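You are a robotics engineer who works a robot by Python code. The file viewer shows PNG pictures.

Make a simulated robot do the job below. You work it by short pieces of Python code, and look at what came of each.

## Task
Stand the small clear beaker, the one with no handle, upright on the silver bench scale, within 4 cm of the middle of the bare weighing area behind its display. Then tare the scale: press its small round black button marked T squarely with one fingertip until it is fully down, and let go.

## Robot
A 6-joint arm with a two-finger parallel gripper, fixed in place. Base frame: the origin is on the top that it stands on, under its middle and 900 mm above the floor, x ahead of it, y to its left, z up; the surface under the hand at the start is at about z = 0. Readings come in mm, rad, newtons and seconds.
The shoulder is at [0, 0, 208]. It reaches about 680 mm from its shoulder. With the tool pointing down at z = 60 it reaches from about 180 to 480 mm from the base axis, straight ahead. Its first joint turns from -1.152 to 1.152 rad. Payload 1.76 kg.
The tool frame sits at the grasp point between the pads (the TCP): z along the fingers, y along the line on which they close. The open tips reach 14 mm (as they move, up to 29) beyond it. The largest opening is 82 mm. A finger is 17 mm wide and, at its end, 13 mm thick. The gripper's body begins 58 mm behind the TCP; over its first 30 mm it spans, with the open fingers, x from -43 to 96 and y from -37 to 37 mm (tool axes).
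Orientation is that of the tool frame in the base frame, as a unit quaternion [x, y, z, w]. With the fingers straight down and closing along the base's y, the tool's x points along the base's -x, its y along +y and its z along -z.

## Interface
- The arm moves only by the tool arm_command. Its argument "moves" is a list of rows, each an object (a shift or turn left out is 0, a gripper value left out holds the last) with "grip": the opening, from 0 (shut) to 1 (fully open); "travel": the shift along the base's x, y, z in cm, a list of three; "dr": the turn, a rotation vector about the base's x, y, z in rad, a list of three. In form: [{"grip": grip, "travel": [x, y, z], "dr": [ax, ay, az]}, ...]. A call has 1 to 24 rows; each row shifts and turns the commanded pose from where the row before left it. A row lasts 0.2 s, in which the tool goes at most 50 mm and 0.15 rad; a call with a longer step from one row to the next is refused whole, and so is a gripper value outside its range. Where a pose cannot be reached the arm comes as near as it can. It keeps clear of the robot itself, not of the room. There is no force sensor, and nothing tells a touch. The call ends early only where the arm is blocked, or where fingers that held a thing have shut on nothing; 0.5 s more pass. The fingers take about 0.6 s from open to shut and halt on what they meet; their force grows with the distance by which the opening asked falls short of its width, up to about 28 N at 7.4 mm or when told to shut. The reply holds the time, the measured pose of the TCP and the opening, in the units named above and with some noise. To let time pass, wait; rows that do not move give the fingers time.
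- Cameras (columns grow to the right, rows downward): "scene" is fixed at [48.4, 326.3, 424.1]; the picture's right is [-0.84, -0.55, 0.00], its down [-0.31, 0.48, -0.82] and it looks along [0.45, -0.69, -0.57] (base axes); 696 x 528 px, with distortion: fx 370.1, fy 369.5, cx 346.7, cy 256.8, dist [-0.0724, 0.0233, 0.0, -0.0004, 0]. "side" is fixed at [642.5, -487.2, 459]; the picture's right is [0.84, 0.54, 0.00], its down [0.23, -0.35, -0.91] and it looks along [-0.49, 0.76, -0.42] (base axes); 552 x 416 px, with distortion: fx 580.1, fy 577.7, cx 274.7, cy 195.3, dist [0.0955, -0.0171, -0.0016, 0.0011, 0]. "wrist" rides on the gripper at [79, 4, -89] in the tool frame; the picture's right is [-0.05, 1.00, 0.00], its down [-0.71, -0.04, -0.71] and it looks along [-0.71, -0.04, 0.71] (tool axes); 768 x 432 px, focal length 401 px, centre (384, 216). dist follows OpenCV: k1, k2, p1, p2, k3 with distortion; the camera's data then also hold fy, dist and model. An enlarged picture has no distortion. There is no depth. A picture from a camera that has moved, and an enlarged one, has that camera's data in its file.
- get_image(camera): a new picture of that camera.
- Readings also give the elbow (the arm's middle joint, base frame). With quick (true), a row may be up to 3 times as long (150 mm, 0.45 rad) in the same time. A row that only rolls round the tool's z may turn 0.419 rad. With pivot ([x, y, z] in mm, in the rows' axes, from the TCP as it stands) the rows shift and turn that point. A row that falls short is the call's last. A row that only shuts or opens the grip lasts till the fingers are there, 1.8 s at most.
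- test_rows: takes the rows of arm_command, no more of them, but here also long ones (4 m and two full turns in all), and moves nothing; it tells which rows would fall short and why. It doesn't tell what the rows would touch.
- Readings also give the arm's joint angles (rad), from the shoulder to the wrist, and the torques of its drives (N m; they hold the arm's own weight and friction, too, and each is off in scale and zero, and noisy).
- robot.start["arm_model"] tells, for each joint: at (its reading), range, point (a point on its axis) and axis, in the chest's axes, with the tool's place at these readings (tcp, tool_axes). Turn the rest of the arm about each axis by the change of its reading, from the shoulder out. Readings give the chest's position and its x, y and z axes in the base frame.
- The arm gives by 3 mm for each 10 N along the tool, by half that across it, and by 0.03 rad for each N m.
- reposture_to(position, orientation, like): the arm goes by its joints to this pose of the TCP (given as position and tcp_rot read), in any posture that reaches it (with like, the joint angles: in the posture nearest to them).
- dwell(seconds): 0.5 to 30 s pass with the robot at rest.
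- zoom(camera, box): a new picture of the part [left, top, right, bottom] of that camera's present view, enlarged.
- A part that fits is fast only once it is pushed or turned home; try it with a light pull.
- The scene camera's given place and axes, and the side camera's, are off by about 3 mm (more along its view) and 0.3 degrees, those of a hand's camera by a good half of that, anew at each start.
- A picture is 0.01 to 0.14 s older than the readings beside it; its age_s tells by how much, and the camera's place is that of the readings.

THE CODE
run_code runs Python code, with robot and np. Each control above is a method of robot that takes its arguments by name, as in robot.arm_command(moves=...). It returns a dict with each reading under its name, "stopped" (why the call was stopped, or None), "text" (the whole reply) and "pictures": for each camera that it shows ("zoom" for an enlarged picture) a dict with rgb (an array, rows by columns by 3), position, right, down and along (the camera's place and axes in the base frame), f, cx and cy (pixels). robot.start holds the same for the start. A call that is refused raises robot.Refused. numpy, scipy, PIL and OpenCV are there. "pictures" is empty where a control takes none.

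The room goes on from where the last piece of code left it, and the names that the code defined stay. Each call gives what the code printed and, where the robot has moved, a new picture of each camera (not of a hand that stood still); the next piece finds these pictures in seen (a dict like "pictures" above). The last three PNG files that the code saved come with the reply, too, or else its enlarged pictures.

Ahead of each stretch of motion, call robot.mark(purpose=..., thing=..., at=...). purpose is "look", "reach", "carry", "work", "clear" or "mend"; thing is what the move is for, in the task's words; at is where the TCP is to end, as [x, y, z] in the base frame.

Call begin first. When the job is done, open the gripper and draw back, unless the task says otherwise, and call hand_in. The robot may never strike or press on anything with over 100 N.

Request:
begin()

```text
The code runs in /workdir/runs/start0.
clock: 0.0
position: [300.3, 43.6, 231.7]
tcp_rot: [0.0, 1.0, 0.0, 0.0]
opening: 81.5
joint angles: [-0.145, 0.126, 0.0, 1.573, 0.0, 1.443, 0.143]
joint torques: [-0.38, -6.85, 0.27, -4.89, 0.03, 0.04, -0.01]
elbow: [53.4, 6.6, 433.3]
chest position: [-0.6, -0.0, 207.4]
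chest axes: [[1.0, 0.0, 0.0], [0.0, 1.0, 0.0], [0.0, 0.0, 1.0]]
at 0 s; pictures: scene, wrist, side
```

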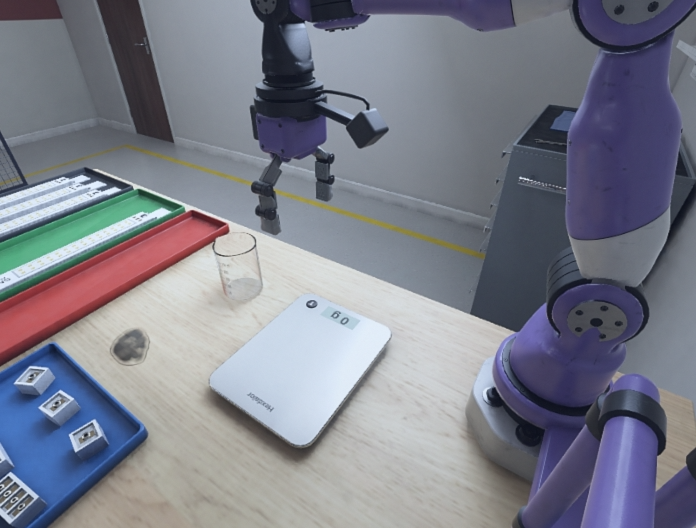

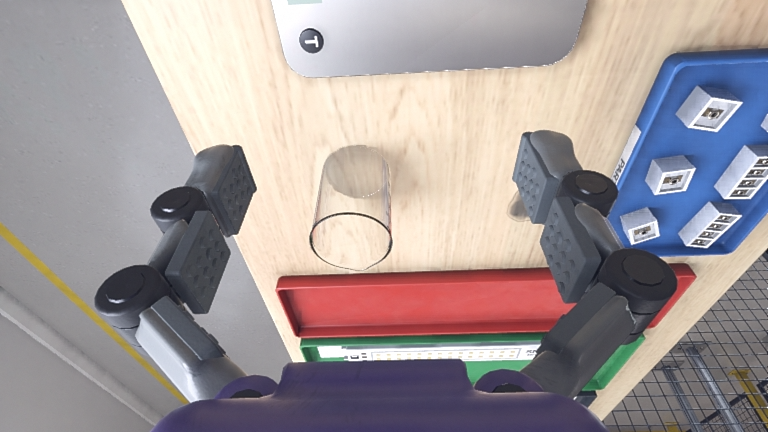

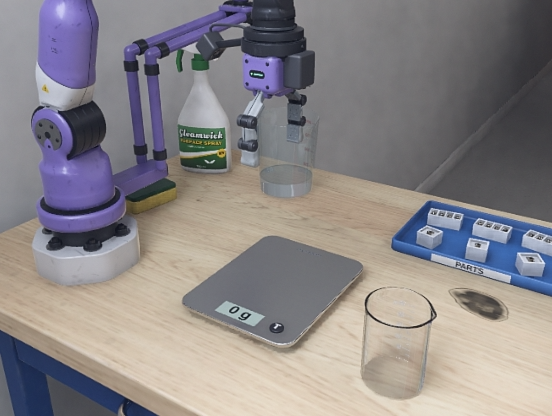

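```python
print(robot.start.keys())
for k,v in robot.start.items():
    if k not in('pictures',): print(k,v)
for c,p in robot.start['pictures'].items():
    print(c,{k:v for k,v in p.items() if k!='rgb'})
from PIL import Image
def sv(p,n): Image.fromarray(np.asarray(p['rgb']).astype('uint8')).save(n)
Z={}
Z['side_b']=robot.zoom(camera='side',box=[330,270,470,410])['pictures']['zoom']
Z['scene_b']=robot.zoom(camera='scene',box=[190,220,290,320])['pictures']['zoom']
Z['side_j']=robot.zoom(camera='side',box=[220,80,360,220])['pictures']['zoom']
for k,p in Z.items(): print(k,p['rgb'].shape,{a:v for a,v in p.items() if a!='rgb'})
```

```text
dict_keys(['stopped', 'text', 'clock', 'position', 'tcp_rot', 'opening', 'joint angles', 'joint torques', 'elbow', 'chest position', 'chest axes', 'pictures', 'arm_model'])
stopped None
text clock: 0.0
position: [300.3, 43.6, 231.7]
tcp_rot: [0.0, 1.0, 0.0, 0.0]
opening: 81.5
joint angles: [-0.145, 0.126, 0.0, 1.573, 0.0, 1.443, 0.143]
joint torques: [-0.38, -6.85, 0.27, -4.89, 0.03, 0.04, -0.01]
elbow: [53.4, 6.6, 433.3]
chest position: [-0.6, -0.0, 207.4]
chest axes: [[1.0, 0.0, 0.0], [0.0, 1.0, 0.0], [0.0, 0.0, 1.0]]
clock 0.0
position [300.3, 43.6, 231.7]
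tcp_rot [0.0, 1.0, 0.0, 0.0]
opening 81.5
joint angles [-0.145, 0.126, 0.0, 1.573, 0.0, 1.443, 0.143]
joint torques [-0.38, -6.85, 0.27, -4.89, 0.03, 0.04, -0.01]
elbow [53.4, 6.6, 433.3]
chest position [-0.6, -0.0, 207.4]
chest axes [[1.0, 0.0, 0.0], [0.0, 1.0, 0.0], [0.0, 0.0, 1.0]]
arm_model {'at': [-0.14399, 0.12514, 0.0, 1.57254, 0.0007, 1.44391, 0.14329], 'range': [[-1.11701, 1.11701], [-1.46608, 2.05949], [0.0, 0.0], [0.03491, 2.56563], [-1.46608, 1.46608], [-2.00713, 2.00713], [-3.00197, 3.00197]], 'point': [[0.0, 0.0, -108.0], [0.0, 0.0, 0.0], [8.5, 1.2, 68.6], [52.8, 7.7, 225.5], [250.2, 36.3, 225.1], [300.9, 43.6, 218.5], [300.9, 43.6, 157.5]], 'axis': [[0.0, 0.0, -1.0], [-0.1436, 0.9896, 0.0], [0.0, 0.0, 0.0], [-0.1436, 0.9896, 0.0], [-0.1252, -0.0182, -0.992], [-0.1429, 0.9897, -0.0001], [0.0001, -0.0001, -1.0]], 'slides': [False, False, False, False, False, False, False], 'tcp': [300.9, 43.6, 24.1], 'tool_axes': [[-1.0, -0.0002, -0.0001], [-0.0002, 1.0, -0.0001], [0.0001, -0.0001, -1.0]]}
scene {'position': array([ 48.4, 326.3, 424.1]), 'right': array([-0.8361, -0.5486,  0.    ]), 'down': array([-0.3137,  0.4782, -0.8203]), 'along': array([ 0.45  , -0.6859, -0.5719]), 'f': 370.1, 'cx': 346.7, 'cy': 256.8, 'fy': 369.5, 'dist': array([-0.0724,  0.0233,  0.    , -0.0004,  0.    ]), 'model': 'radial', 'age_s': 0.111}
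wrist {'position': array([222.3,  48.8, 321.9]), 'right': array([5.220e-02, 9.986e-01, 6.000e-04]), 'down': array([ 0.7065, -0.0374,  0.7067]), 'along': array([ 0.7058, -0.0365, -0.7075]), 'f': 400.6, 'cx': 384.0, 'cy': 216.0, 'age_s': 0.13}
side {'position': array([ 642.5, -487.2,  459. ]), 'right': array([0.8394, 0.5435, 0.    ]), 'down': array([ 0.2298, -0.355 , -0.9062]), 'along': array([-0.4925,  0.7607, -0.4229]), 'f': 580.1, 'cx': 274.7, 'cy': 195.3, 'fy': 577.7, 'dist': array([ 0.0955, -0.0171, -0.0016,  0.0011,  0.    ]), 'model': 'radial', 'age_s': 0.118}
side_b (417, 552, 3) {'position': array([ 642.5, -487.2,  459. ]), 'right': array([0.8394, 0.5435, 0.    ]), 'down': array([ 0.2298, -0.355 , -0.9062]), 'along': array([-0.4925,  0.7607, -0.4229]), 'f': 1743.1, 'cx': -95.9, 'cy': -223.1, 'age_s': 0.118}
scene_b (524, 696, 3) {'position': array([ 48.4, 326.3, 424.1]), 'right': array([-0.8361, -0.5486,  0.    ]), 'down': array([-0.3137,  0.4782, -0.8203]), 'along': array([ 0.45  , -0.6859, -0.5719]), 'f': 1908.4, 'cx': 904.1, 'cy': 192.5, 'age_s': 0.111}
side_j (417, 552, 3) {'position': array([ 642.5, -487.2,  459. ]), 'right': array([0.8394, 0.5435, 0.    ]), 'down': array([ 0.2298, -0.355 , -0.9062]), 'along': array([-0.4925,  0.7607, -0.4229]), 'f': 1728.4, 'cx': 230.6, 'cy': 343.1, 'age_s': 0.118}
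at 0 s; pictures: 002_zoom.png, 003_zoom.png, 004_zoom.png
```

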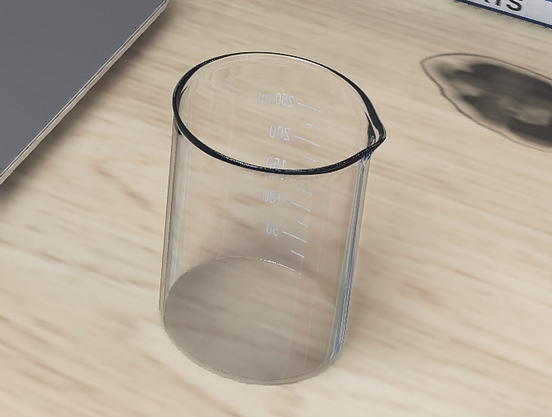

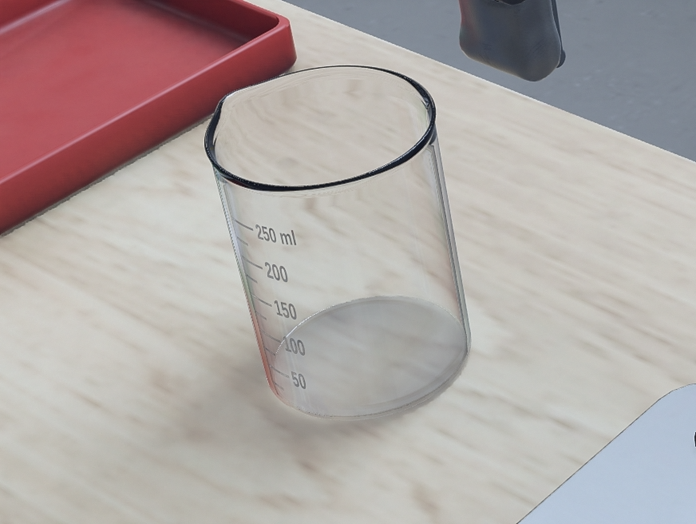

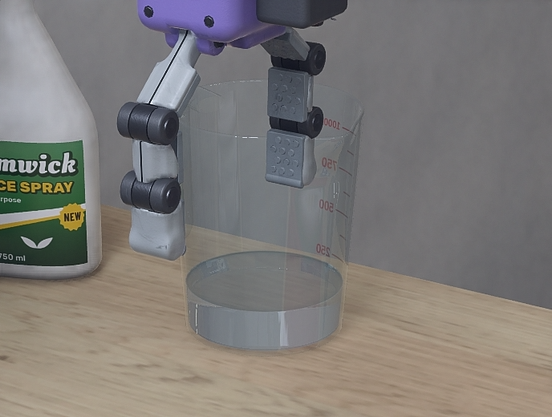

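```python
Z['side_s']=robot.zoom(camera='side',box=[170,220,375,365])['pictures']['zoom']
Z['scene_s']=robot.zoom(camera='scene',box=[195,280,405,460])['pictures']['zoom']
Z['wrist_s']=robot.zoom(camera='wrist',box=[260,0,440,100])['pictures']['zoom']
for k in ['side_s','scene_s','wrist_s']:
    p=Z[k]; print(k,p['rgb'].shape,{a:v for a,v in p.items() if a!='rgb'})
```

```text
side_s (417, 552, 3) {'position': array([ 642.5, -487.2,  459. ]), 'right': array([0.8394, 0.5435, 0.    ]), 'down': array([ 0.2298, -0.355 , -0.9062]), 'along': array([-0.4925,  0.7607, -0.4229]), 'f': 1566.1, 'cx': 281.9, 'cy': -53.5, 'age_s': 0.118}
scene_s (524, 696, 3) {'position': array([ 48.4, 326.3, 424.1]), 'right': array([-0.8361, -0.5486,  0.    ]), 'down': array([-0.3137,  0.4782, -0.8203]), 'along': array([ 0.45  , -0.6859, -0.5719]), 'f': 1038.7, 'cx': 483.4, 'cy': -65.3, 'age_s': 0.111}
wrist_s (432, 768, 3) {'position': array([222.3,  48.8, 321.9]), 'right': array([5.220e-02, 9.986e-01, 6.000e-04]), 'down': array([ 0.7065, -0.0374,  0.7067]), 'along': array([ 0.7058, -0.0365, -0.7075]), 'f': 1709.4, 'cx': 529.1, 'cy': 921.6, 'age_s': 0.13}
at 0 s; pictures: 005_zoom.png, 006_zoom.png, 007_zoom.png
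```

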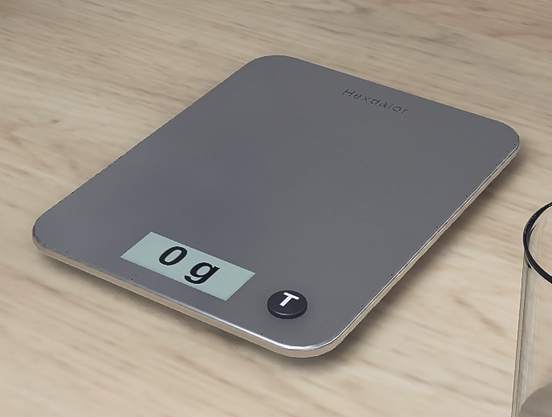

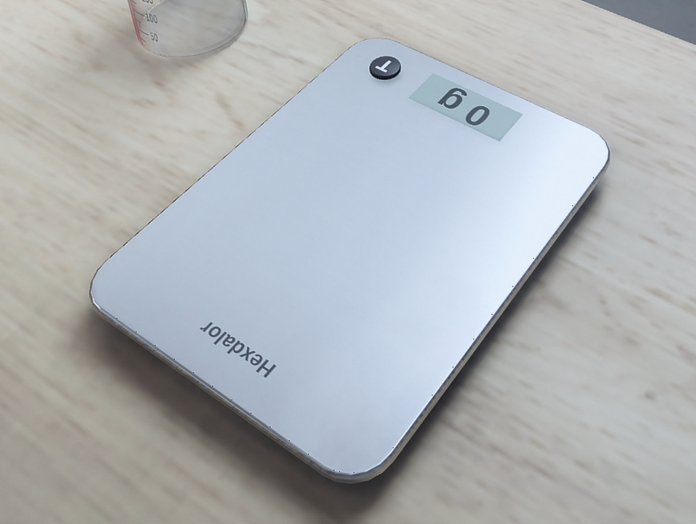

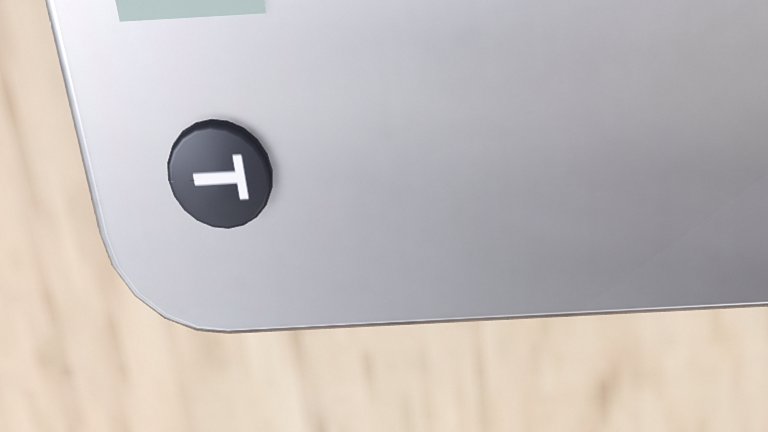

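```python
import cv2
def ray(p,u,v):
    fx=p['f']; fy=p.get('fy',fx)
    if 'dist' in p:
        K=np.array([[fx,0,p['cx']],[0,fy,p['cy']],[0,0,1.]])
        x,y=cv2.undistortPoints(np.array([[[u,v]]],float),K,np.array(p['dist']))[0,0]
    else: x=(u-p['cx'])/fx; y=(v-p['cy'])/fy
    d=x*np.array(p['right'])+y*np.array(p['down'])+np.array(p['along'])
    return np.array(p['position'],float),d/np.linalg.norm(d)
def proj(p,P):
    P=np.atleast_2d(P)-p['position']
    x=P@p['right']/(P@p['along']); y=P@p['down']/(P@p['along'])
    if 'dist' in p:
        k1,k2,p1,p2,k3=p['dist']; r2=x*x+y*y; s=1+k1*r2+k2*r2*r2+k3*r2**3
        x,y=x*s+2*p1*x*y+p2*(r2+2*x*x), y*s+p1*(r2+2*y*y)+2*p2*x*y
    return np.c_[x*p['f']+p['cx'],y*p.get('fy',p['f'])+p['cy']]
def onz(p,u,v,z):
    o,d=ray(p,u,v); return o+d*(z-o[2])/d[2]
def tri(obs):
    A=np.zeros((3,3));b=np.zeros(3);R=[ray(*o) for o in obs]
    for o,d in R:
        M=np.eye(3)-np.outer(d,d);A+=M;b+=M@o
    P=np.linalg.solve(A,b)
    return P.round(1),[round(float(np.linalg.norm(np.cross(P-o,d))),1) for o,d in R]
s,c,w=Z['side_s'],Z['scene_s'],Z['wrist_s']
print('T',tri([(s,287.5,301),(c,384.5,65.5),(w,219,177)]))
print('T',tri([(s,287.5,301),(c,384.5,65.5)]),tri([(s,287.5,301),(w,219,177)]),tri([(c,384.5,65.5),(w,219,177)]))
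print('disp',tri([(s,226,301.5),(c,433,73),(w,120,21)]),tri([(s,254.5,273),(c,408.5,97.5),(w,266,13)]),tri([(s,150,231.5),(c,499,141)]),tri([(s,120.5,256.5),(c,523,114)]))
Z['side_t']=robot.zoom(camera='side',box=[240,300,316,357])['pictures']['zoom']
Z['scene_t']=robot.zoom(camera='scene',box=[275,280,375,345])['pictures']['zoom']
Z['wrist_b']=robot.zoom(camera='wrist',box=[240,135,490,275])['pictures']['zoom']
```

```text
T (array([337.9, -12.2,  22.9]), [0.9, 1.9, 1.9])
T (array([339.2, -14. ,  23.5]), [0.1, 0.1]) (array([337.4, -11. ,  20.8]), [0.2, 0.2]) (array([334.6,  -9.1,  29.3]), [0.4, 0.4])
disp (array([313.1, -24.5,  20.2]), [0.9, 1.9, 2.0]) (array([312.7,  -0.5,  20.7]), [1.1, 1.8, 2.0]) (array([254.1,  -2.5,  21. ]), [0.1, 0.1]) (array([254.3, -26.1,  21.1]), [0.4, 0.4])
at 0 s; pictures: 008_zoom.png, 009_zoom.png, 010_zoom.png
```

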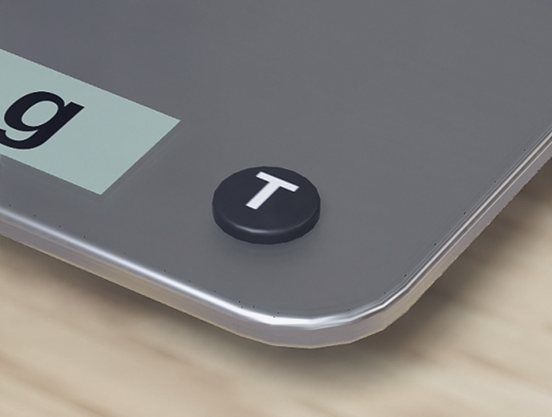

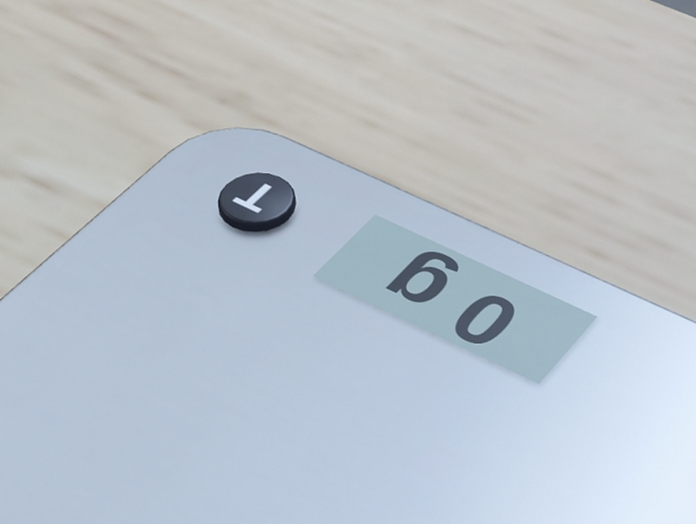

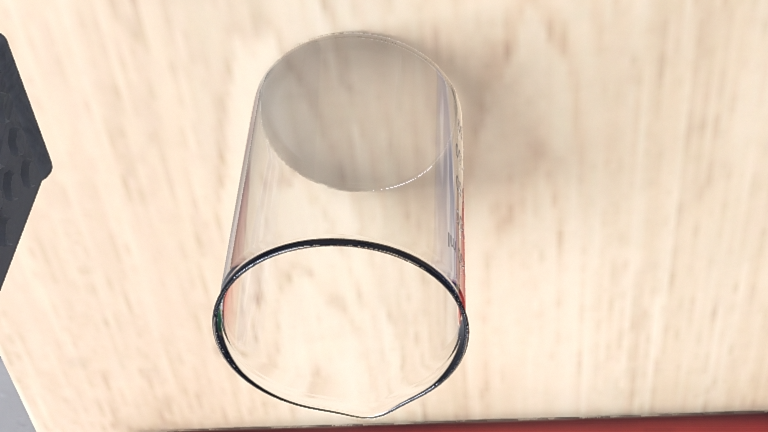

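```python
from scipy.optimize import least_squares
rim={'side_b':[(175,100),(190,72),(220,57),(255,53),(300,60),(340,79),(365,103),(350,162),(300,172),(250,167),(205,147),(182,124)],
'scene_b':[(208,148),(225,176),(260,187),(300,187),(350,179),(400,161),(430,134),(433,110),(410,80),(370,68),(330,67),(290,73)],
'wrist_b':[(216,322),(230,279),(270,253),(330,242),(390,251),(440,278),(465,320),(455,363),(430,389),(280,399),(240,373),(222,347)]}
base={'side_b':[(163,322),(180,352),(220,376),(270,385),(310,376),(335,355),(200,265),(240,257),(280,262)],
'scene_b':[(290,408),(340,418),(400,408),(445,384),(468,350),(440,308),(385,296),(330,308)],
'wrist_b':[(262,85),(290,50),(355,31),(420,55),(452,90),(420,175),(365,191),(305,176),(270,140)]}
def circ(P):
    P=np.array(P)[:,:2]; A=np.c_[2*P,np.ones(len(P))]; x=np.linalg.lstsq(A,(P**2).sum(1),rcond=None)[0]
    r=np.sqrt(x[2]+x[0]**2+x[1]**2); return x[:2].round(1),round(r,1),round(np.std(np.linalg.norm(P-x[:2],axis=1)),2)
for z in (80,85,88,90,95):
    print(z,[(k,circ([onz(Z[k],u,v,z) for u,v in pts])) for k,pts in rim.items()])
for z in (-3,0,3):
    print(z,[(k,circ([onz(Z[k],u,v,z) for u,v in pts])) for k,pts in base.items()])
for u,v in [(40,218),(245,65),(290,57),(505,122),(515,150),(335,338),(285,346),(45,249)]: print('side',onz(s,u,v,20).round(1))
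for u,v in [(98,272),(350,47),(400,42),(595,132),(603,170),(388,458),(325,467),(100,308)]: print('scene',onz(c,u,v,20).round(1))
print([onz(w,u,v,22).round(1) for u,v in [(168,177),(272,177),(215,120),(226,228)]])
```

```text
80 [('side_b', (array([470.2,  26.4]), np.float64(35.9), np.float64(0.66))), ('scene_b', (array([502.9, -13.1]), np.float64(37.2), np.float64(0.67))), ('wrist_b', (array([496.6,   4.3]), np.float64(37.5), np.float64(0.43)))]
85 [('side_b', (array([472.4,  19.6]), np.float64(35.4), np.float64(0.65))), ('scene_b', (array([496.3,  -8.2]), np.float64(36.7), np.float64(0.66))), ('wrist_b', (array([490.9,   5.2]), np.float64(36.7), np.float64(0.42)))]
88 [('side_b', (array([473.8,  15.5]), np.float64(35.1), np.float64(0.64))), ('scene_b', (array([492.4,  -5.2]), np.float64(36.4), np.float64(0.65))), ('wrist_b', (array([487.5,   5.8]), np.float64(36.3), np.float64(0.42)))]
90 [('side_b', (array([474.7,  12.8]), np.float64(35.0), np.float64(0.64))), ('scene_b', (array([489.7,  -3.2]), np.float64(36.1), np.float64(0.65))), ('wrist_b', (array([485.2,   6.2]), np.float64(36.0), np.float64(0.41)))]
95 [('side_b', (array([477. ,   6.1]), np.float64(34.5), np.float64(0.63))), ('scene_b', (array([483.1,   1.7]), np.float64(35.6), np.float64(0.64))), ('wrist_b', (array([479.6,   7.1]), np.float64(35.2), np.float64(0.4)))]
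-3 [('side_b', (array([475.9,  10.8]), np.float64(34.0), np.float64(0.66))), ('scene_b', (array([486.2,  -0.6]), np.float64(33.4), np.float64(0.59))), ('wrist_b', (array([481.3,   7. ]), np.float64(33.5), np.float64(0.57)))]
0 [('side_b', (array([477. ,   7.6]), np.float64(33.8), np.float64(0.66))), ('scene_b', (array([483.2,   1.7]), np.float64(33.1), np.float64(0.59))), ('wrist_b', (array([478.9,   7.4]), np.float64(33.2), np.float64(0.56)))]
3 [('side_b', (array([478.1,   4.4]), np.float64(33.6), np.float64(0.65))), ('scene_b', (array([480.1,   4. ]), np.float64(32.9), np.float64(0.59))), ('wrist_b', (array([476.5,   7.8]), np.float64(32.9), np.float64(0.56)))]
side [201.7 -21.6  20. ]
side [200.4 156.9  20. ]
side [216.9 178.7  20. ]
side [351.9 181.1  20. ]
side [368.3 158.7  20. ]
side [367.7 -20.5  20. ]
side [352.4 -36.7  20. ]
side [220.3 -39.4  20. ]
scene [365.8 168.6  20. ]
scene [368.6 -18.6  20. ]
scene [346.7 -38.3  20. ]
scene [215.3 -36.9  20. ]
scene [199.1 -15.4  20. ]
scene [199.7 164.4  20. ]
scene [218.1 180.8  20. ]
scene [349.5 181.   20. ]
[array([336.6, -19.5,  22. ]), array([337.5,  -1.5,  22. ]), array([327.6,  -9.6,  22. ]), array([345.9, -11. ,  22. ])]
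at 0 s; pictures: none, as the robot has not moved
```

```python
Z['side_f']=robot.zoom(camera='side',box=[215,85,335,175])['pictures']['zoom']
Z['scene_f']=robot.zoom(camera='scene',box=[230,140,360,240])['pictures']['zoom']
Z['wrist_f']=robot.zoom(camera='wrist',box=[420,115,768,311])['pictures']['zoom']
from scipy.spatial.transform import Rotation as Ro
p0=np.array(robot.start['position'])
for t in (0,0.1,0.2,0.3):
    rows=[dict(travel=list((np.array([479-70*np.tan(t),6,140])-p0)/10),dr=[0,-t,0]),dict(travel=[7*np.tan(t),0,-7]),dict(travel=[-1,0,5]),dict(travel=[-18.5,8.3,0]),dict(travel=[0,0,-3]),dict(travel=[0,0,7])]
    print(t,robot.test_rows(moves=rows)['text'])
```

```text
0 would fall short: row 1 (row 1: the arm is stretched; short by 14.0 mm and 0.0 rad; another posture of the arm reaches the last pose)
0.1 every row is in reach
0.2 every row is in reach
0.3 every row is in reach
at 0 s; pictures: scene, wrist, side, 011_zoom.png, 012_zoom.png, 013_zoom.png
```

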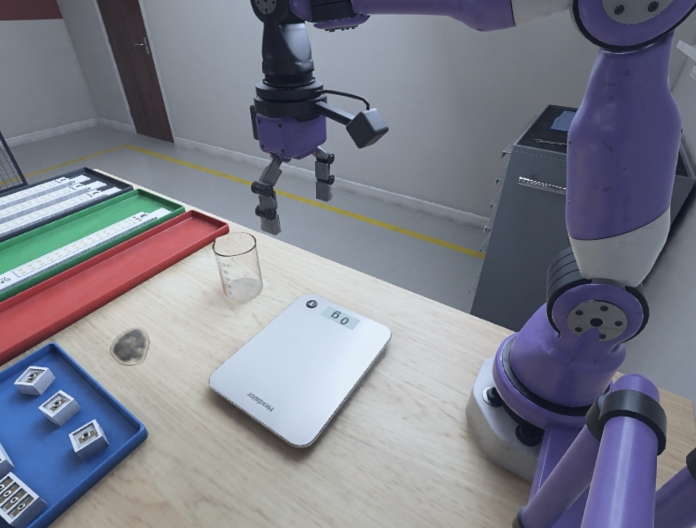

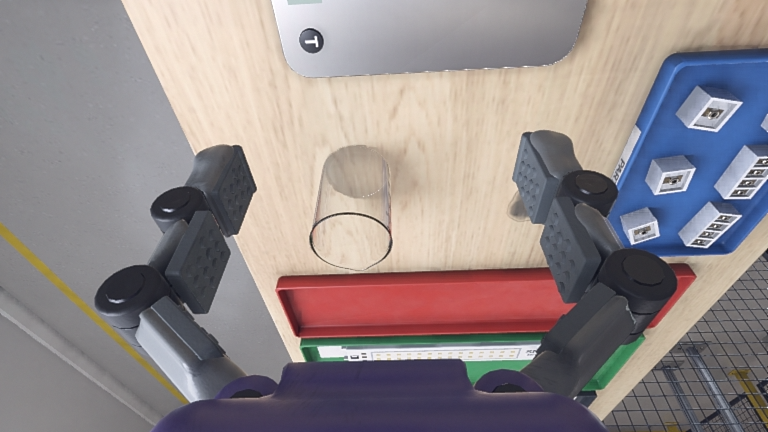

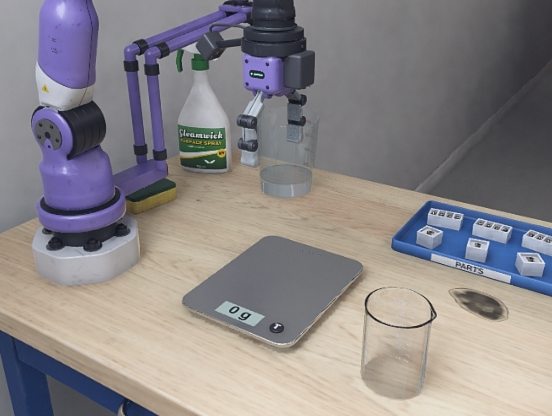

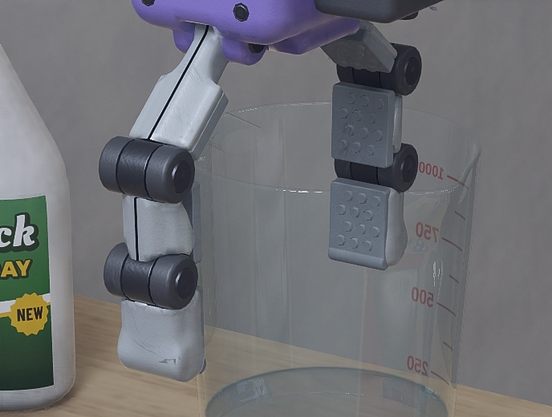

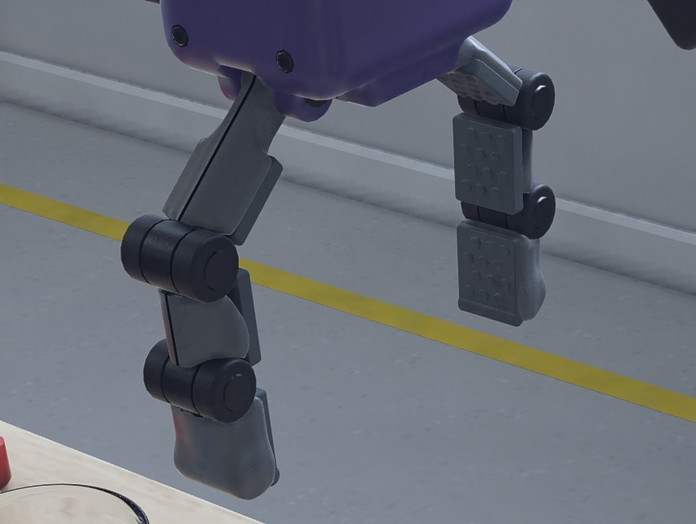

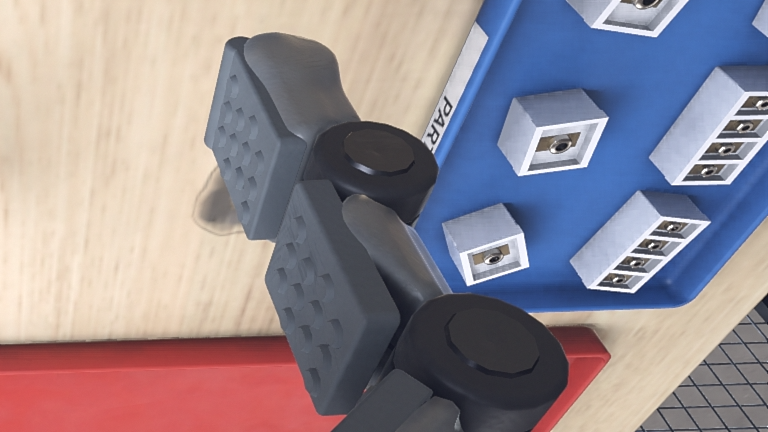

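```python
def draw(p,polys,name,cols=None):
    im=np.ascontiguousarray(np.asarray(p['rgb']).astype('uint8').copy())
    for i,P in enumerate(polys):
        q=(proj(p,np.array(P))*16).round().astype(np.int32)
        cv2.polylines(im,[q],True,(255,0,0) if cols is None else cols[i],1,cv2.LINE_AA,4)
    Image.fromarray(im).save(name)
def tips(pos,q,op,zt=14):
    R=Ro.from_quat(q); out=[]
    for sg in (1,-1):
        out.append(R.apply([[-8.5,sg*op/2,zt],[8.5,sg*op/2,zt],[8.5,sg*(op/2+13),zt],[-8.5,sg*(op/2+13),zt]])+pos)
        out.append(R.apply([[-8.5,sg*op/2,zt],[8.5,sg*op/2,zt],[8.5,sg*op/2,zt-26],[-8.5,sg*op/2,zt-26]])+pos)
    return out
T=tips(p0,[0,1,0,0],81.5)
for k in ('side_f','scene_f','wrist_f'): draw(Z[k],T,k+'.png')
```

```text
at 0 s; pictures: side_f.png, scene_f.png, wrist_f.png
```

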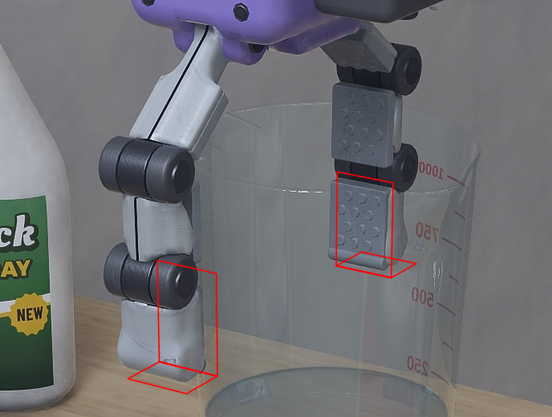

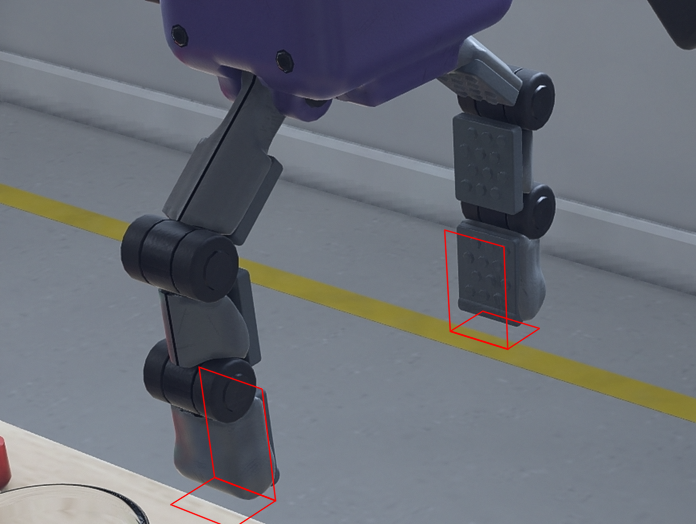

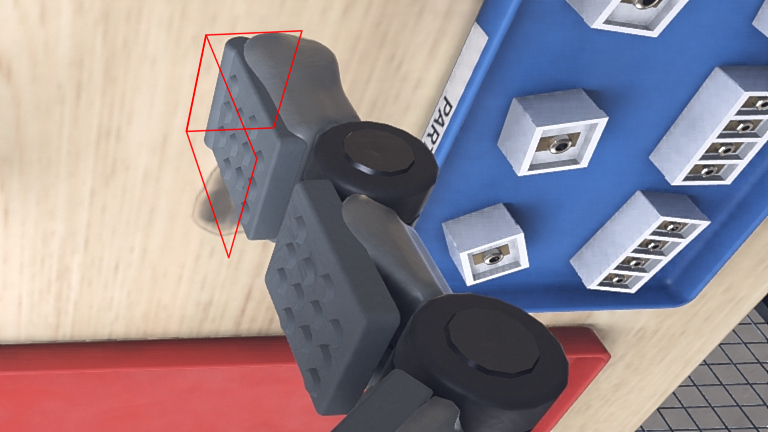

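```python
cmd={'p':p0.copy(),'R':Ro.from_quat([0,1,0,0])}
RD=Ro.from_quat([0,1,0,0])
from math import comb
def bez(C,u):
    n=len(C)-1
    return sum(comb(n,i)*(1-u)**(n-i)*u**i*np.array(C[i],float) for i in range(n+1))
def plan(ctrl,R1=None,n=8,rs=(0,1)):
    C=[cmd['p']]+[np.array(x,float) for x in ctrl]
    U=np.linspace(0,1,400); P=np.array([bez(C,u) for u in U]); S=np.r_[0,np.cumsum(np.linalg.norm(np.diff(P,axis=0),axis=1))]
    R0=cmd['R']; R1=R0 if R1 is None else R1; rv=(R1*R0.inv()).as_rotvec()
    poses=[]
    for i in range(1,n+1):
        t=i/n; e=t*t*(3-2*t)
        u=np.interp(e*S[-1],S,U); a=np.clip((e-rs[0])/(rs[1]-rs[0]),0,1)
        poses.append((bez(C,u),Ro.from_rotvec(rv*a)*R0))
    return poses
def torows(poses,grips=None):
    p,R=cmd['p'],cmd['R']; rows=[]
    for i,(q,Q) in enumerate(poses):
        r=dict(travel=[float(x) for x in (q-p)/10],dr=[float(x) for x in (Q*R.inv()).as_rotvec()])
        if grips is not None and grips[i] is not None: r['grip']=float(grips[i])
        rows.append(r); p,R=q,Q
    return rows
def go(poses,grips=None):
    global last
    last=robot.arm_command(moves=torows(poses,grips))
    cmd['p'],cmd['R']=poses[-1][0].copy(),poses[-1][1]
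    print('cmd',cmd['p'].round(1),'stopped',last['stopped']); print(last['text'])
    return last
RG=Ro.from_rotvec([0,-0.2,0])*RD
ps=plan([[440,6,205],[469,6,126]],RG,n=8)
print(np.array([p for p,_ in ps]).round(0)); tr=robot.test_rows(moves=torows(ps))['text']; print(tr)
robot.mark(purpose='reach',thing='small clear beaker',at=[479,6,76])
r=go(ps)
```

```text
[[309.  41. 230.]
 [332.  35. 225.]
 [363.  27. 215.]
 [398.  19. 200.]
 [430.  12. 179.]
 [453.   7. 155.]
 [466.   6. 134.]
 [469.   6. 126.]]
every row is in reach
cmd [469.   6. 126.] stopped None
clock: 2.1
position: [469.2, 7.7, 126.7]
tcp_rot: [0.0, 0.995, -0.001, 0.099]
opening: 81.5
joint angles: [-0.019, 0.799, 0.0, 1.009, 0.014, 1.136, 0.007]
joint torques: [-0.76, -10.81, 0.3, -5.18, 0.14, -0.17, 0.05]
elbow: [180.9, 4.1, 350.9]
joints allow a turn about the tool's z of: [2.967, -2.967]
chest position: [-0.6, -0.0, 207.4]
chest axes: [[1.0, 0.0, 0.0], [0.0, 1.0, 0.0], [0.0, 0.0, 1.0]]
at 2 s; pictures: scene, wrist, side
```

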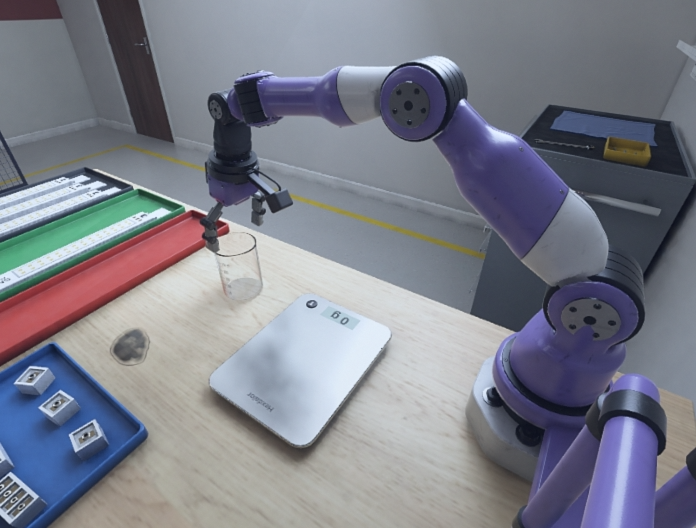

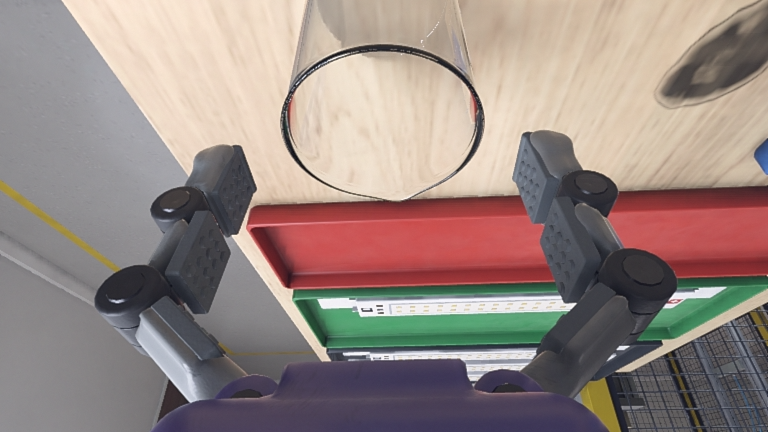

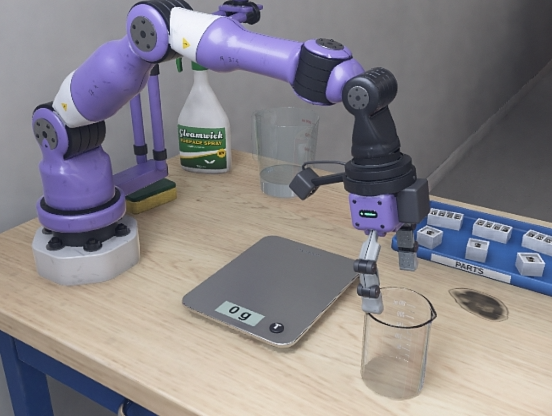

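```python
W1=seen['wrist']
pts=[(284,122),(292,90),(320,63),(350,51),(380,47),(420,53),(455,71),(475,95),(481,120),(474,150),(455,173),(330,186),(303,167),(289,145)]
for z in (90,93,95,97,100): print(z,circ([onz(W1,u,v,z) for u,v in pts]),circ([onz(Z['wrist_b'],u,v,z) for u,v in rim['wrist_b']]))
# finger symmetry in the tool frame, from the wrist camera
def totool(P,r): return Ro.from_quat(r['tcp_rot']).inv().apply(np.array(P)-np.array(r['position']))
def ontoolx(p,r,u,v,x):
    o,d=ray(p,u,v); o=totool(o,r); d=Ro.from_quat(r['tcp_rot']).inv().apply(d); return (o+d*(x-o[0])/d[0]).round(1)
print(ontoolx(W1,r,257,188,-8.5),ontoolx(W1,r,513,178,-8.5),ontoolx(W1,r,242,147,8.5),ontoolx(W1,r,523,134,8.5))
Z['side_g']=robot.zoom(camera='side',box=[330,230,470,335])['pictures']['zoom']
draw(Z['side_g'],tips(np.array(r['position']),r['tcp_rot'],81.5),'a.png')
```

```text
90 (array([483.8,   6.5]), np.float64(37.1), np.float64(0.42)) (array([485.2,   6.2]), np.float64(36.0), np.float64(0.41))
93 (array([480.8,   6.7]), np.float64(36.1), np.float64(0.41)) (array([481.8,   6.7]), np.float64(35.5), np.float64(0.41))
95 (array([478.8,   6.8]), np.float64(35.4), np.float64(0.4)) (array([479.6,   7.1]), np.float64(35.2), np.float64(0.4))
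97 (array([476.8,   6.9]), np.float64(34.7), np.float64(0.4)) (array([477.3,   7.4]), np.float64(34.9), np.float64(0.4))
100 (array([473.8,   7. ]), np.float64(33.7), np.float64(0.38)) (array([473.9,   8. ]), np.float64(34.4), np.float64(0.39))
[ -8.5 -43.8  13.6] [-8.5 42.2 13.4] [  8.5 -43.7  13.3] [ 8.5 42.3 13.6]
at 2 s; pictures: a.png
```

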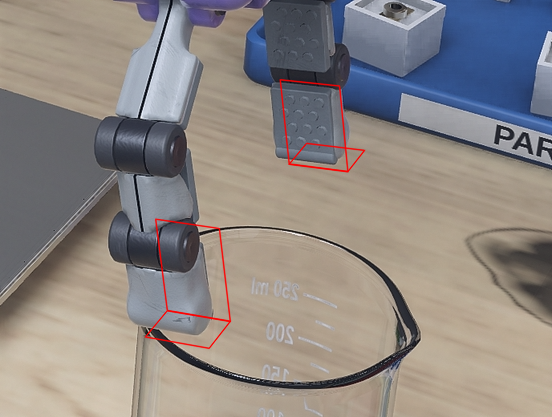

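```python
robot.mark(purpose='reach',thing='small clear beaker',at=[479,7,75])
ps=plan([[479,6.5,75]],n=5)
r=go(ps+[ps[-1]],[None]*5+[0.70])
Z['side_g']=robot.zoom(camera='side',box=[320,270,480,410])['pictures']['zoom']
Z['scene_g']=robot.zoom(camera='scene',box=[180,210,300,310])['pictures']['zoom']
```

```text
cmd [479.    6.5  75. ] stopped None
clock: 4.5
position: [480.2, 8.1, 74.9]
tcp_rot: [0.001, 0.995, -0.002, 0.099]
opening: 69.3
joint angles: [-0.021, 0.922, 0.0, 0.991, 0.016, 1.028, 0.007]
joint torques: [-0.95, -10.1, 0.22, -4.44, -0.19, -0.22, -0.01]
elbow: [198.9, 5.7, 324.4]
joints allow a turn about the tool's z of: [2.967, -2.967]
chest position: [-0.6, -0.0, 207.4]
chest axes: [[1.0, 0.0, 0.0], [0.0, 1.0, 0.0], [0.0, 0.0, 1.0]]
at 4 s; pictures: scene, wrist, side, 024_zoom.png, 025_zoom.png
```

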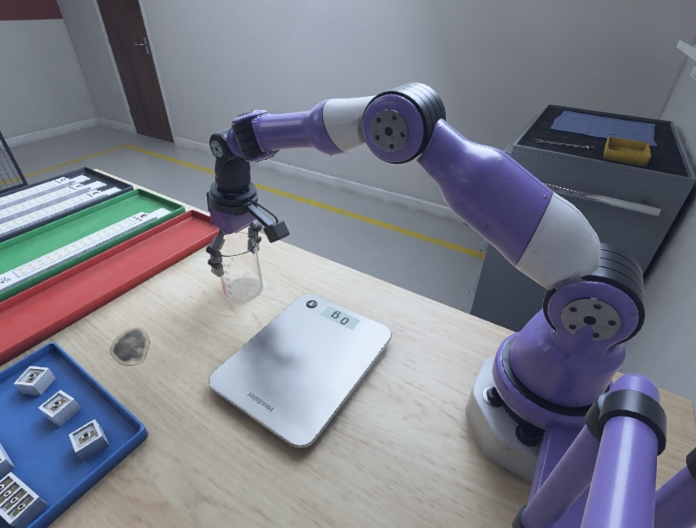

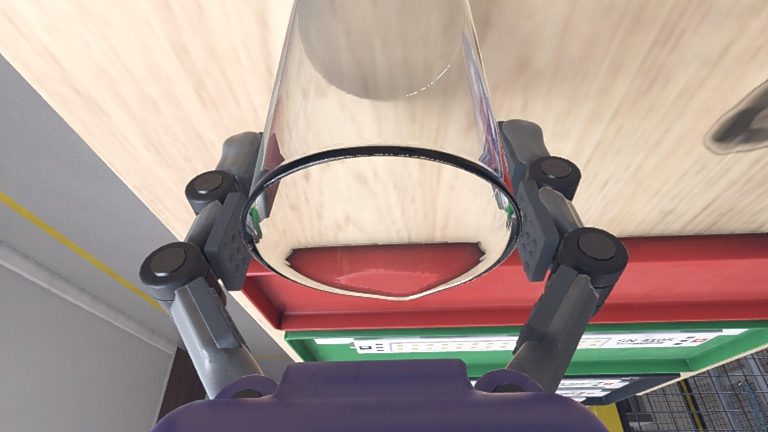

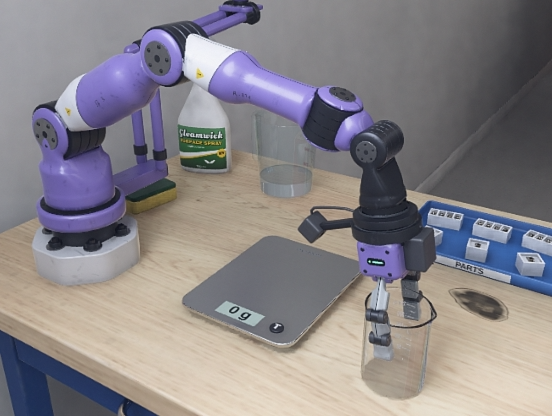

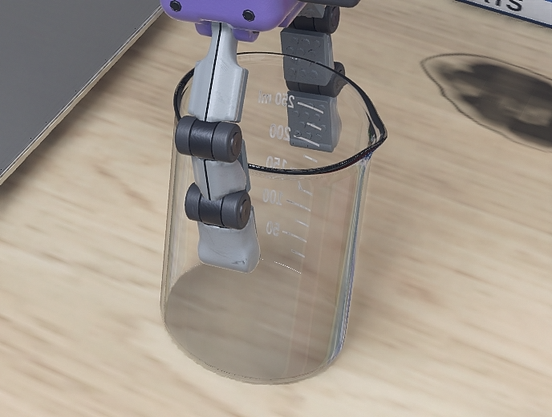

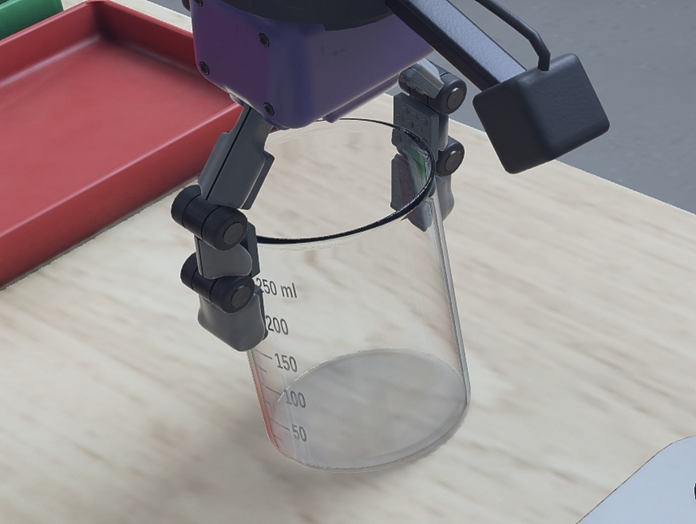

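```python
WG=seen['wrist']; rG=r
ps=plan([[476,7,160],[284,89,165],[284,89,104]],n=12)
print(np.array([p for p,_ in ps]).round(0)); tr=robot.test_rows(moves=torows(ps))['text']; print(tr)
assert 'every row' in tr
robot.mark(purpose='carry',thing='small clear beaker',at=[284,89,95])
r=go(ps)
Z['side_p']=robot.zoom(camera='side',box=[200,170,360,300])['pictures']['zoom']
Z['scene_p']=robot.zoom(camera='scene',box=[200,280,390,430])['pictures']['zoom']
```

```text
[[479.   7.  80.]
 [475.   8.  94.]
 [463.  13. 111.]
 [443.  21. 126.]
 [417.  32. 137.]
 [388.  45. 143.]
 [358.  57. 145.]
 [330.  69. 142.]
 [306.  79. 134.]
 [290.  86. 122.]
 [284.  89. 109.]
 [284.  89. 104.]]
every row is in reach
cmd [284.  89. 104.] stopped None
clock: 7.2
position: [283.5, 89.4, 104.5]
tcp_rot: [0.0, 0.995, -0.001, 0.098]
opening: 69.3
joint angles: [-0.367, 0.127, 0.0, 2.133, 0.094, 0.695, 0.3]
joint torques: [-0.83, -6.79, 0.37, -4.59, 0.2, -0.21, 0.03]
elbow: [51.0, 19.6, 432.9]
joints allow a turn about the tool's z of: [2.618, -3.316]
chest position: [-0.6, -0.0, 207.4]
chest axes: [[1.0, 0.0, 0.0], [0.0, 1.0, 0.0], [0.0, 0.0, 1.0]]
at 7 s; pictures: scene, wrist, side, 029_zoom.png, 030_zoom.png
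```

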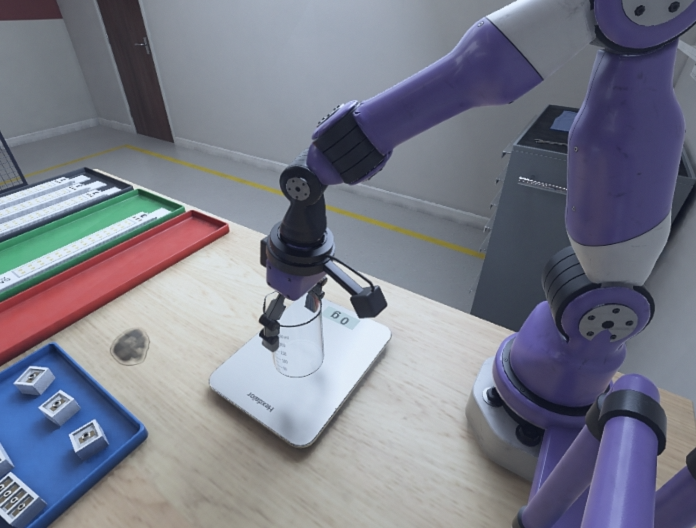

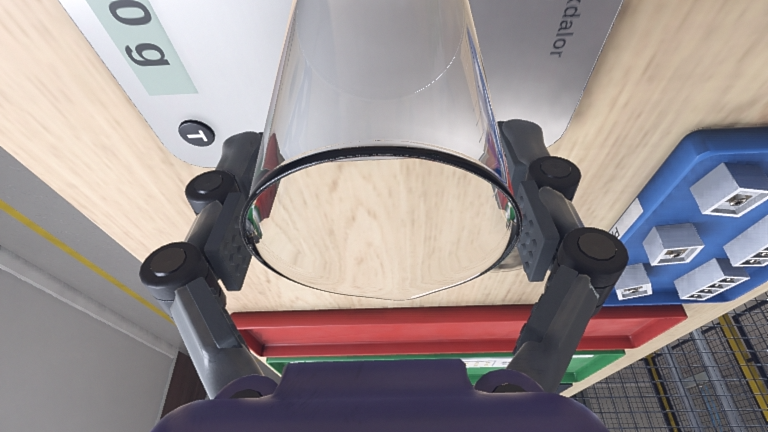

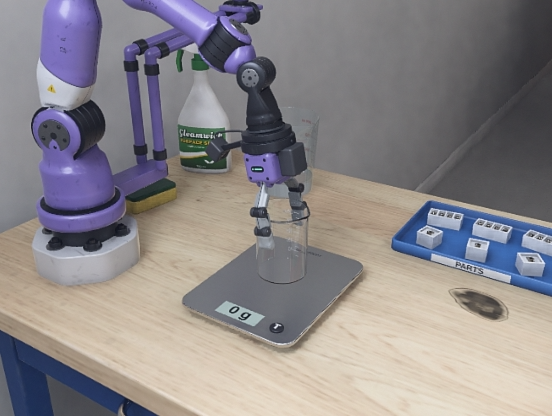

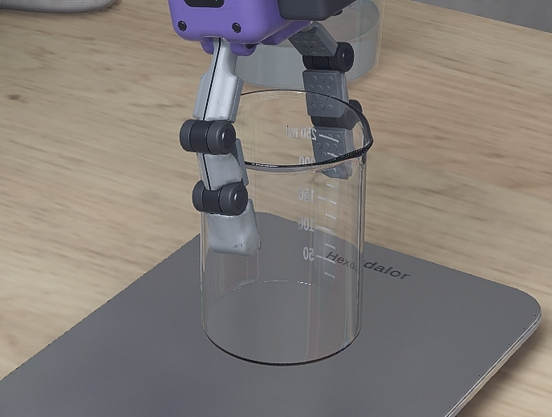

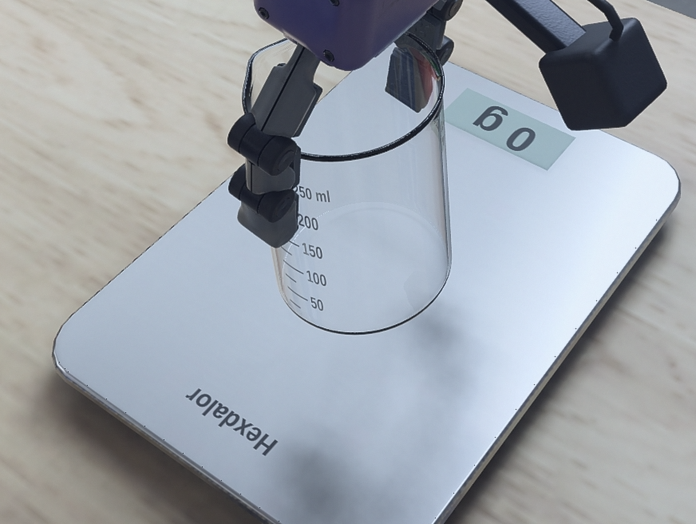

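```python
Z['wrist_2']=robot.zoom(camera='wrist',box=[110,70,260,155])['pictures']['zoom']
W2=seen['wrist']
print(tri([(W2,149,95),(w,120,21)]),tri([(W2,198,93),(w,266,13)]),tri([(W2,196,133),(w,219,177)]))
```

```text
(array([311.3, -23.1,  20.6]), [0.8, 0.8]) (array([311.3,   0.9,  20.9]), [0.8, 0.8]) (array([336.9, -11.5,  20.8]), [0.9, 0.9])
at 7 s; pictures: 032_zoom.png
```

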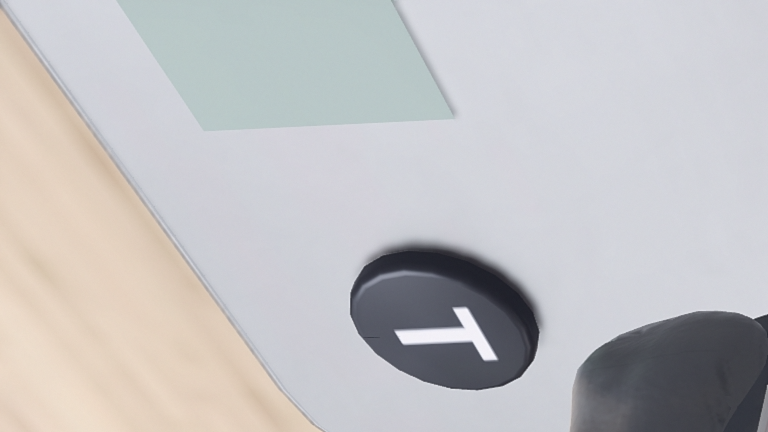

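```python
w2=Z['wrist_2']
print(tri([(w2,203,130),(w,120,21)]),tri([(w2,455,118),(w,266,13)]),tri([(w2,398,338),(w,193.5,180)]),tri([(w2,498,360),(w,249,198)]),tri([(w2,467,307),(w,241,154)]))
robot.mark(purpose='carry',thing='small clear beaker',at=[284,89,94.5])
r=go(plan([[284,89,94.3]],n=4))
Z['side_p']=robot.zoom(camera='side',box=[190,200,370,345])['pictures']['zoom']
```

```text
(array([311.3, -22.9,  20.9]), [0.7, 0.7]) (array([311.5,   1. ,  20.6]), [0.6, 0.6]) (array([336.3, -15.3,  23.6]), [0.6, 0.6]) (array([339.8,  -6.2,  23.9]), [0.6, 0.6]) (array([332.5,  -6.3,  23.6]), [0.5, 0.5])
cmd [284.   89.   94.3] stopped None
clock: 8.4
position: [284.3, 89.8, 96.5]
tcp_rot: [0.0, 0.995, -0.001, 0.099]
opening: 69.3
joint angles: [-0.367, 0.145, 0.0, 2.147, 0.093, 0.661, 0.304]
joint torques: [-0.33, -6.37, 0.34, -4.29, 0.16, -0.32, -0.02]
elbow: [56.6, 21.1, 432.7]
joints allow a turn about the tool's z of: [2.618, -3.316]
chest position: [-0.6, -0.0, 207.4]
chest axes: [[1.0, 0.0, 0.0], [0.0, 1.0, 0.0], [0.0, 0.0, 1.0]]
at 8 s; pictures: scene, wrist, side, 034_zoom.png
```

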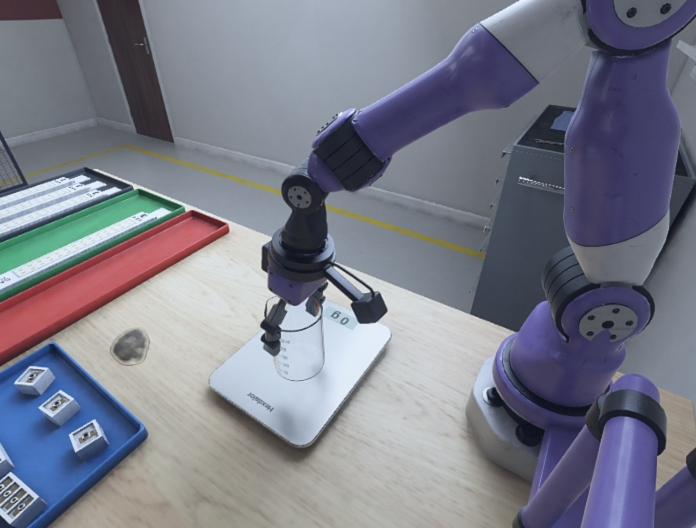

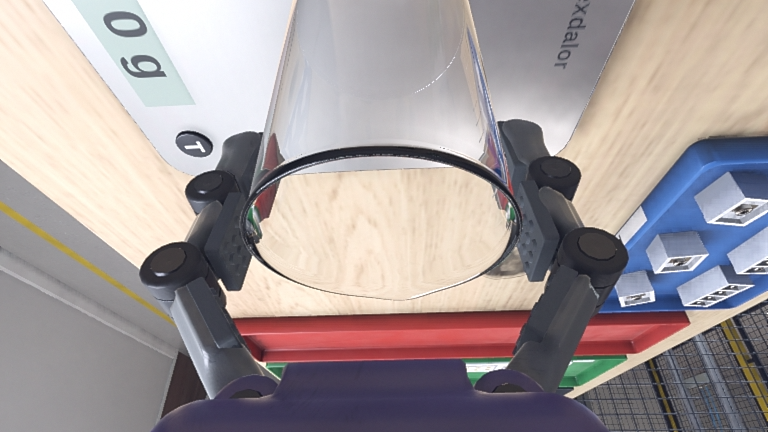

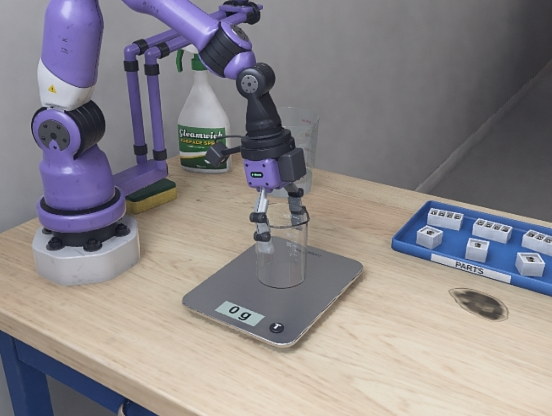

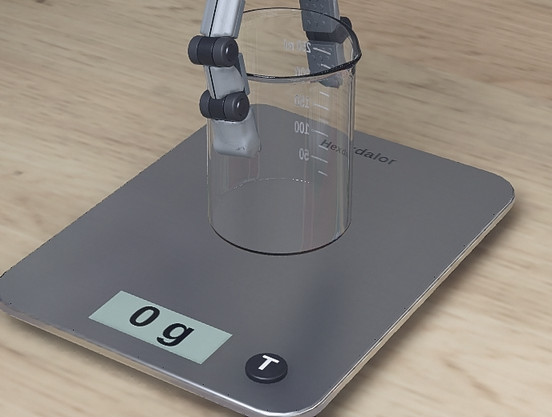

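```python
r=go(plan([[284,89,92.3]],n=2))
Z['side_p']=robot.zoom(camera='side',box=[190,200,370,345])['pictures']['zoom']
```

```text
cmd [284.   89.   92.3] stopped None
clock: 8.9
position: [283.6, 90.5, 93.9]
tcp_rot: [0.0, 0.995, -0.002, 0.1]
opening: 69.3
joint angles: [-0.368, 0.148, 0.0, 2.149, 0.094, 0.656, 0.304]
joint torques: [-0.72, -4.85, 0.34, -3.85, 0.23, -0.19, 0.03]
elbow: [52.7, 20.0, 429.4]
joints allow a turn about the tool's z of: [2.618, -3.316]
chest position: [-0.6, -0.0, 207.4]
chest axes: [[1.0, 0.0, 0.0], [0.0, 1.0, 0.0], [0.0, 0.0, 1.0]]
at 9 s; pictures: scene, wrist, side, 037_zoom.png
```

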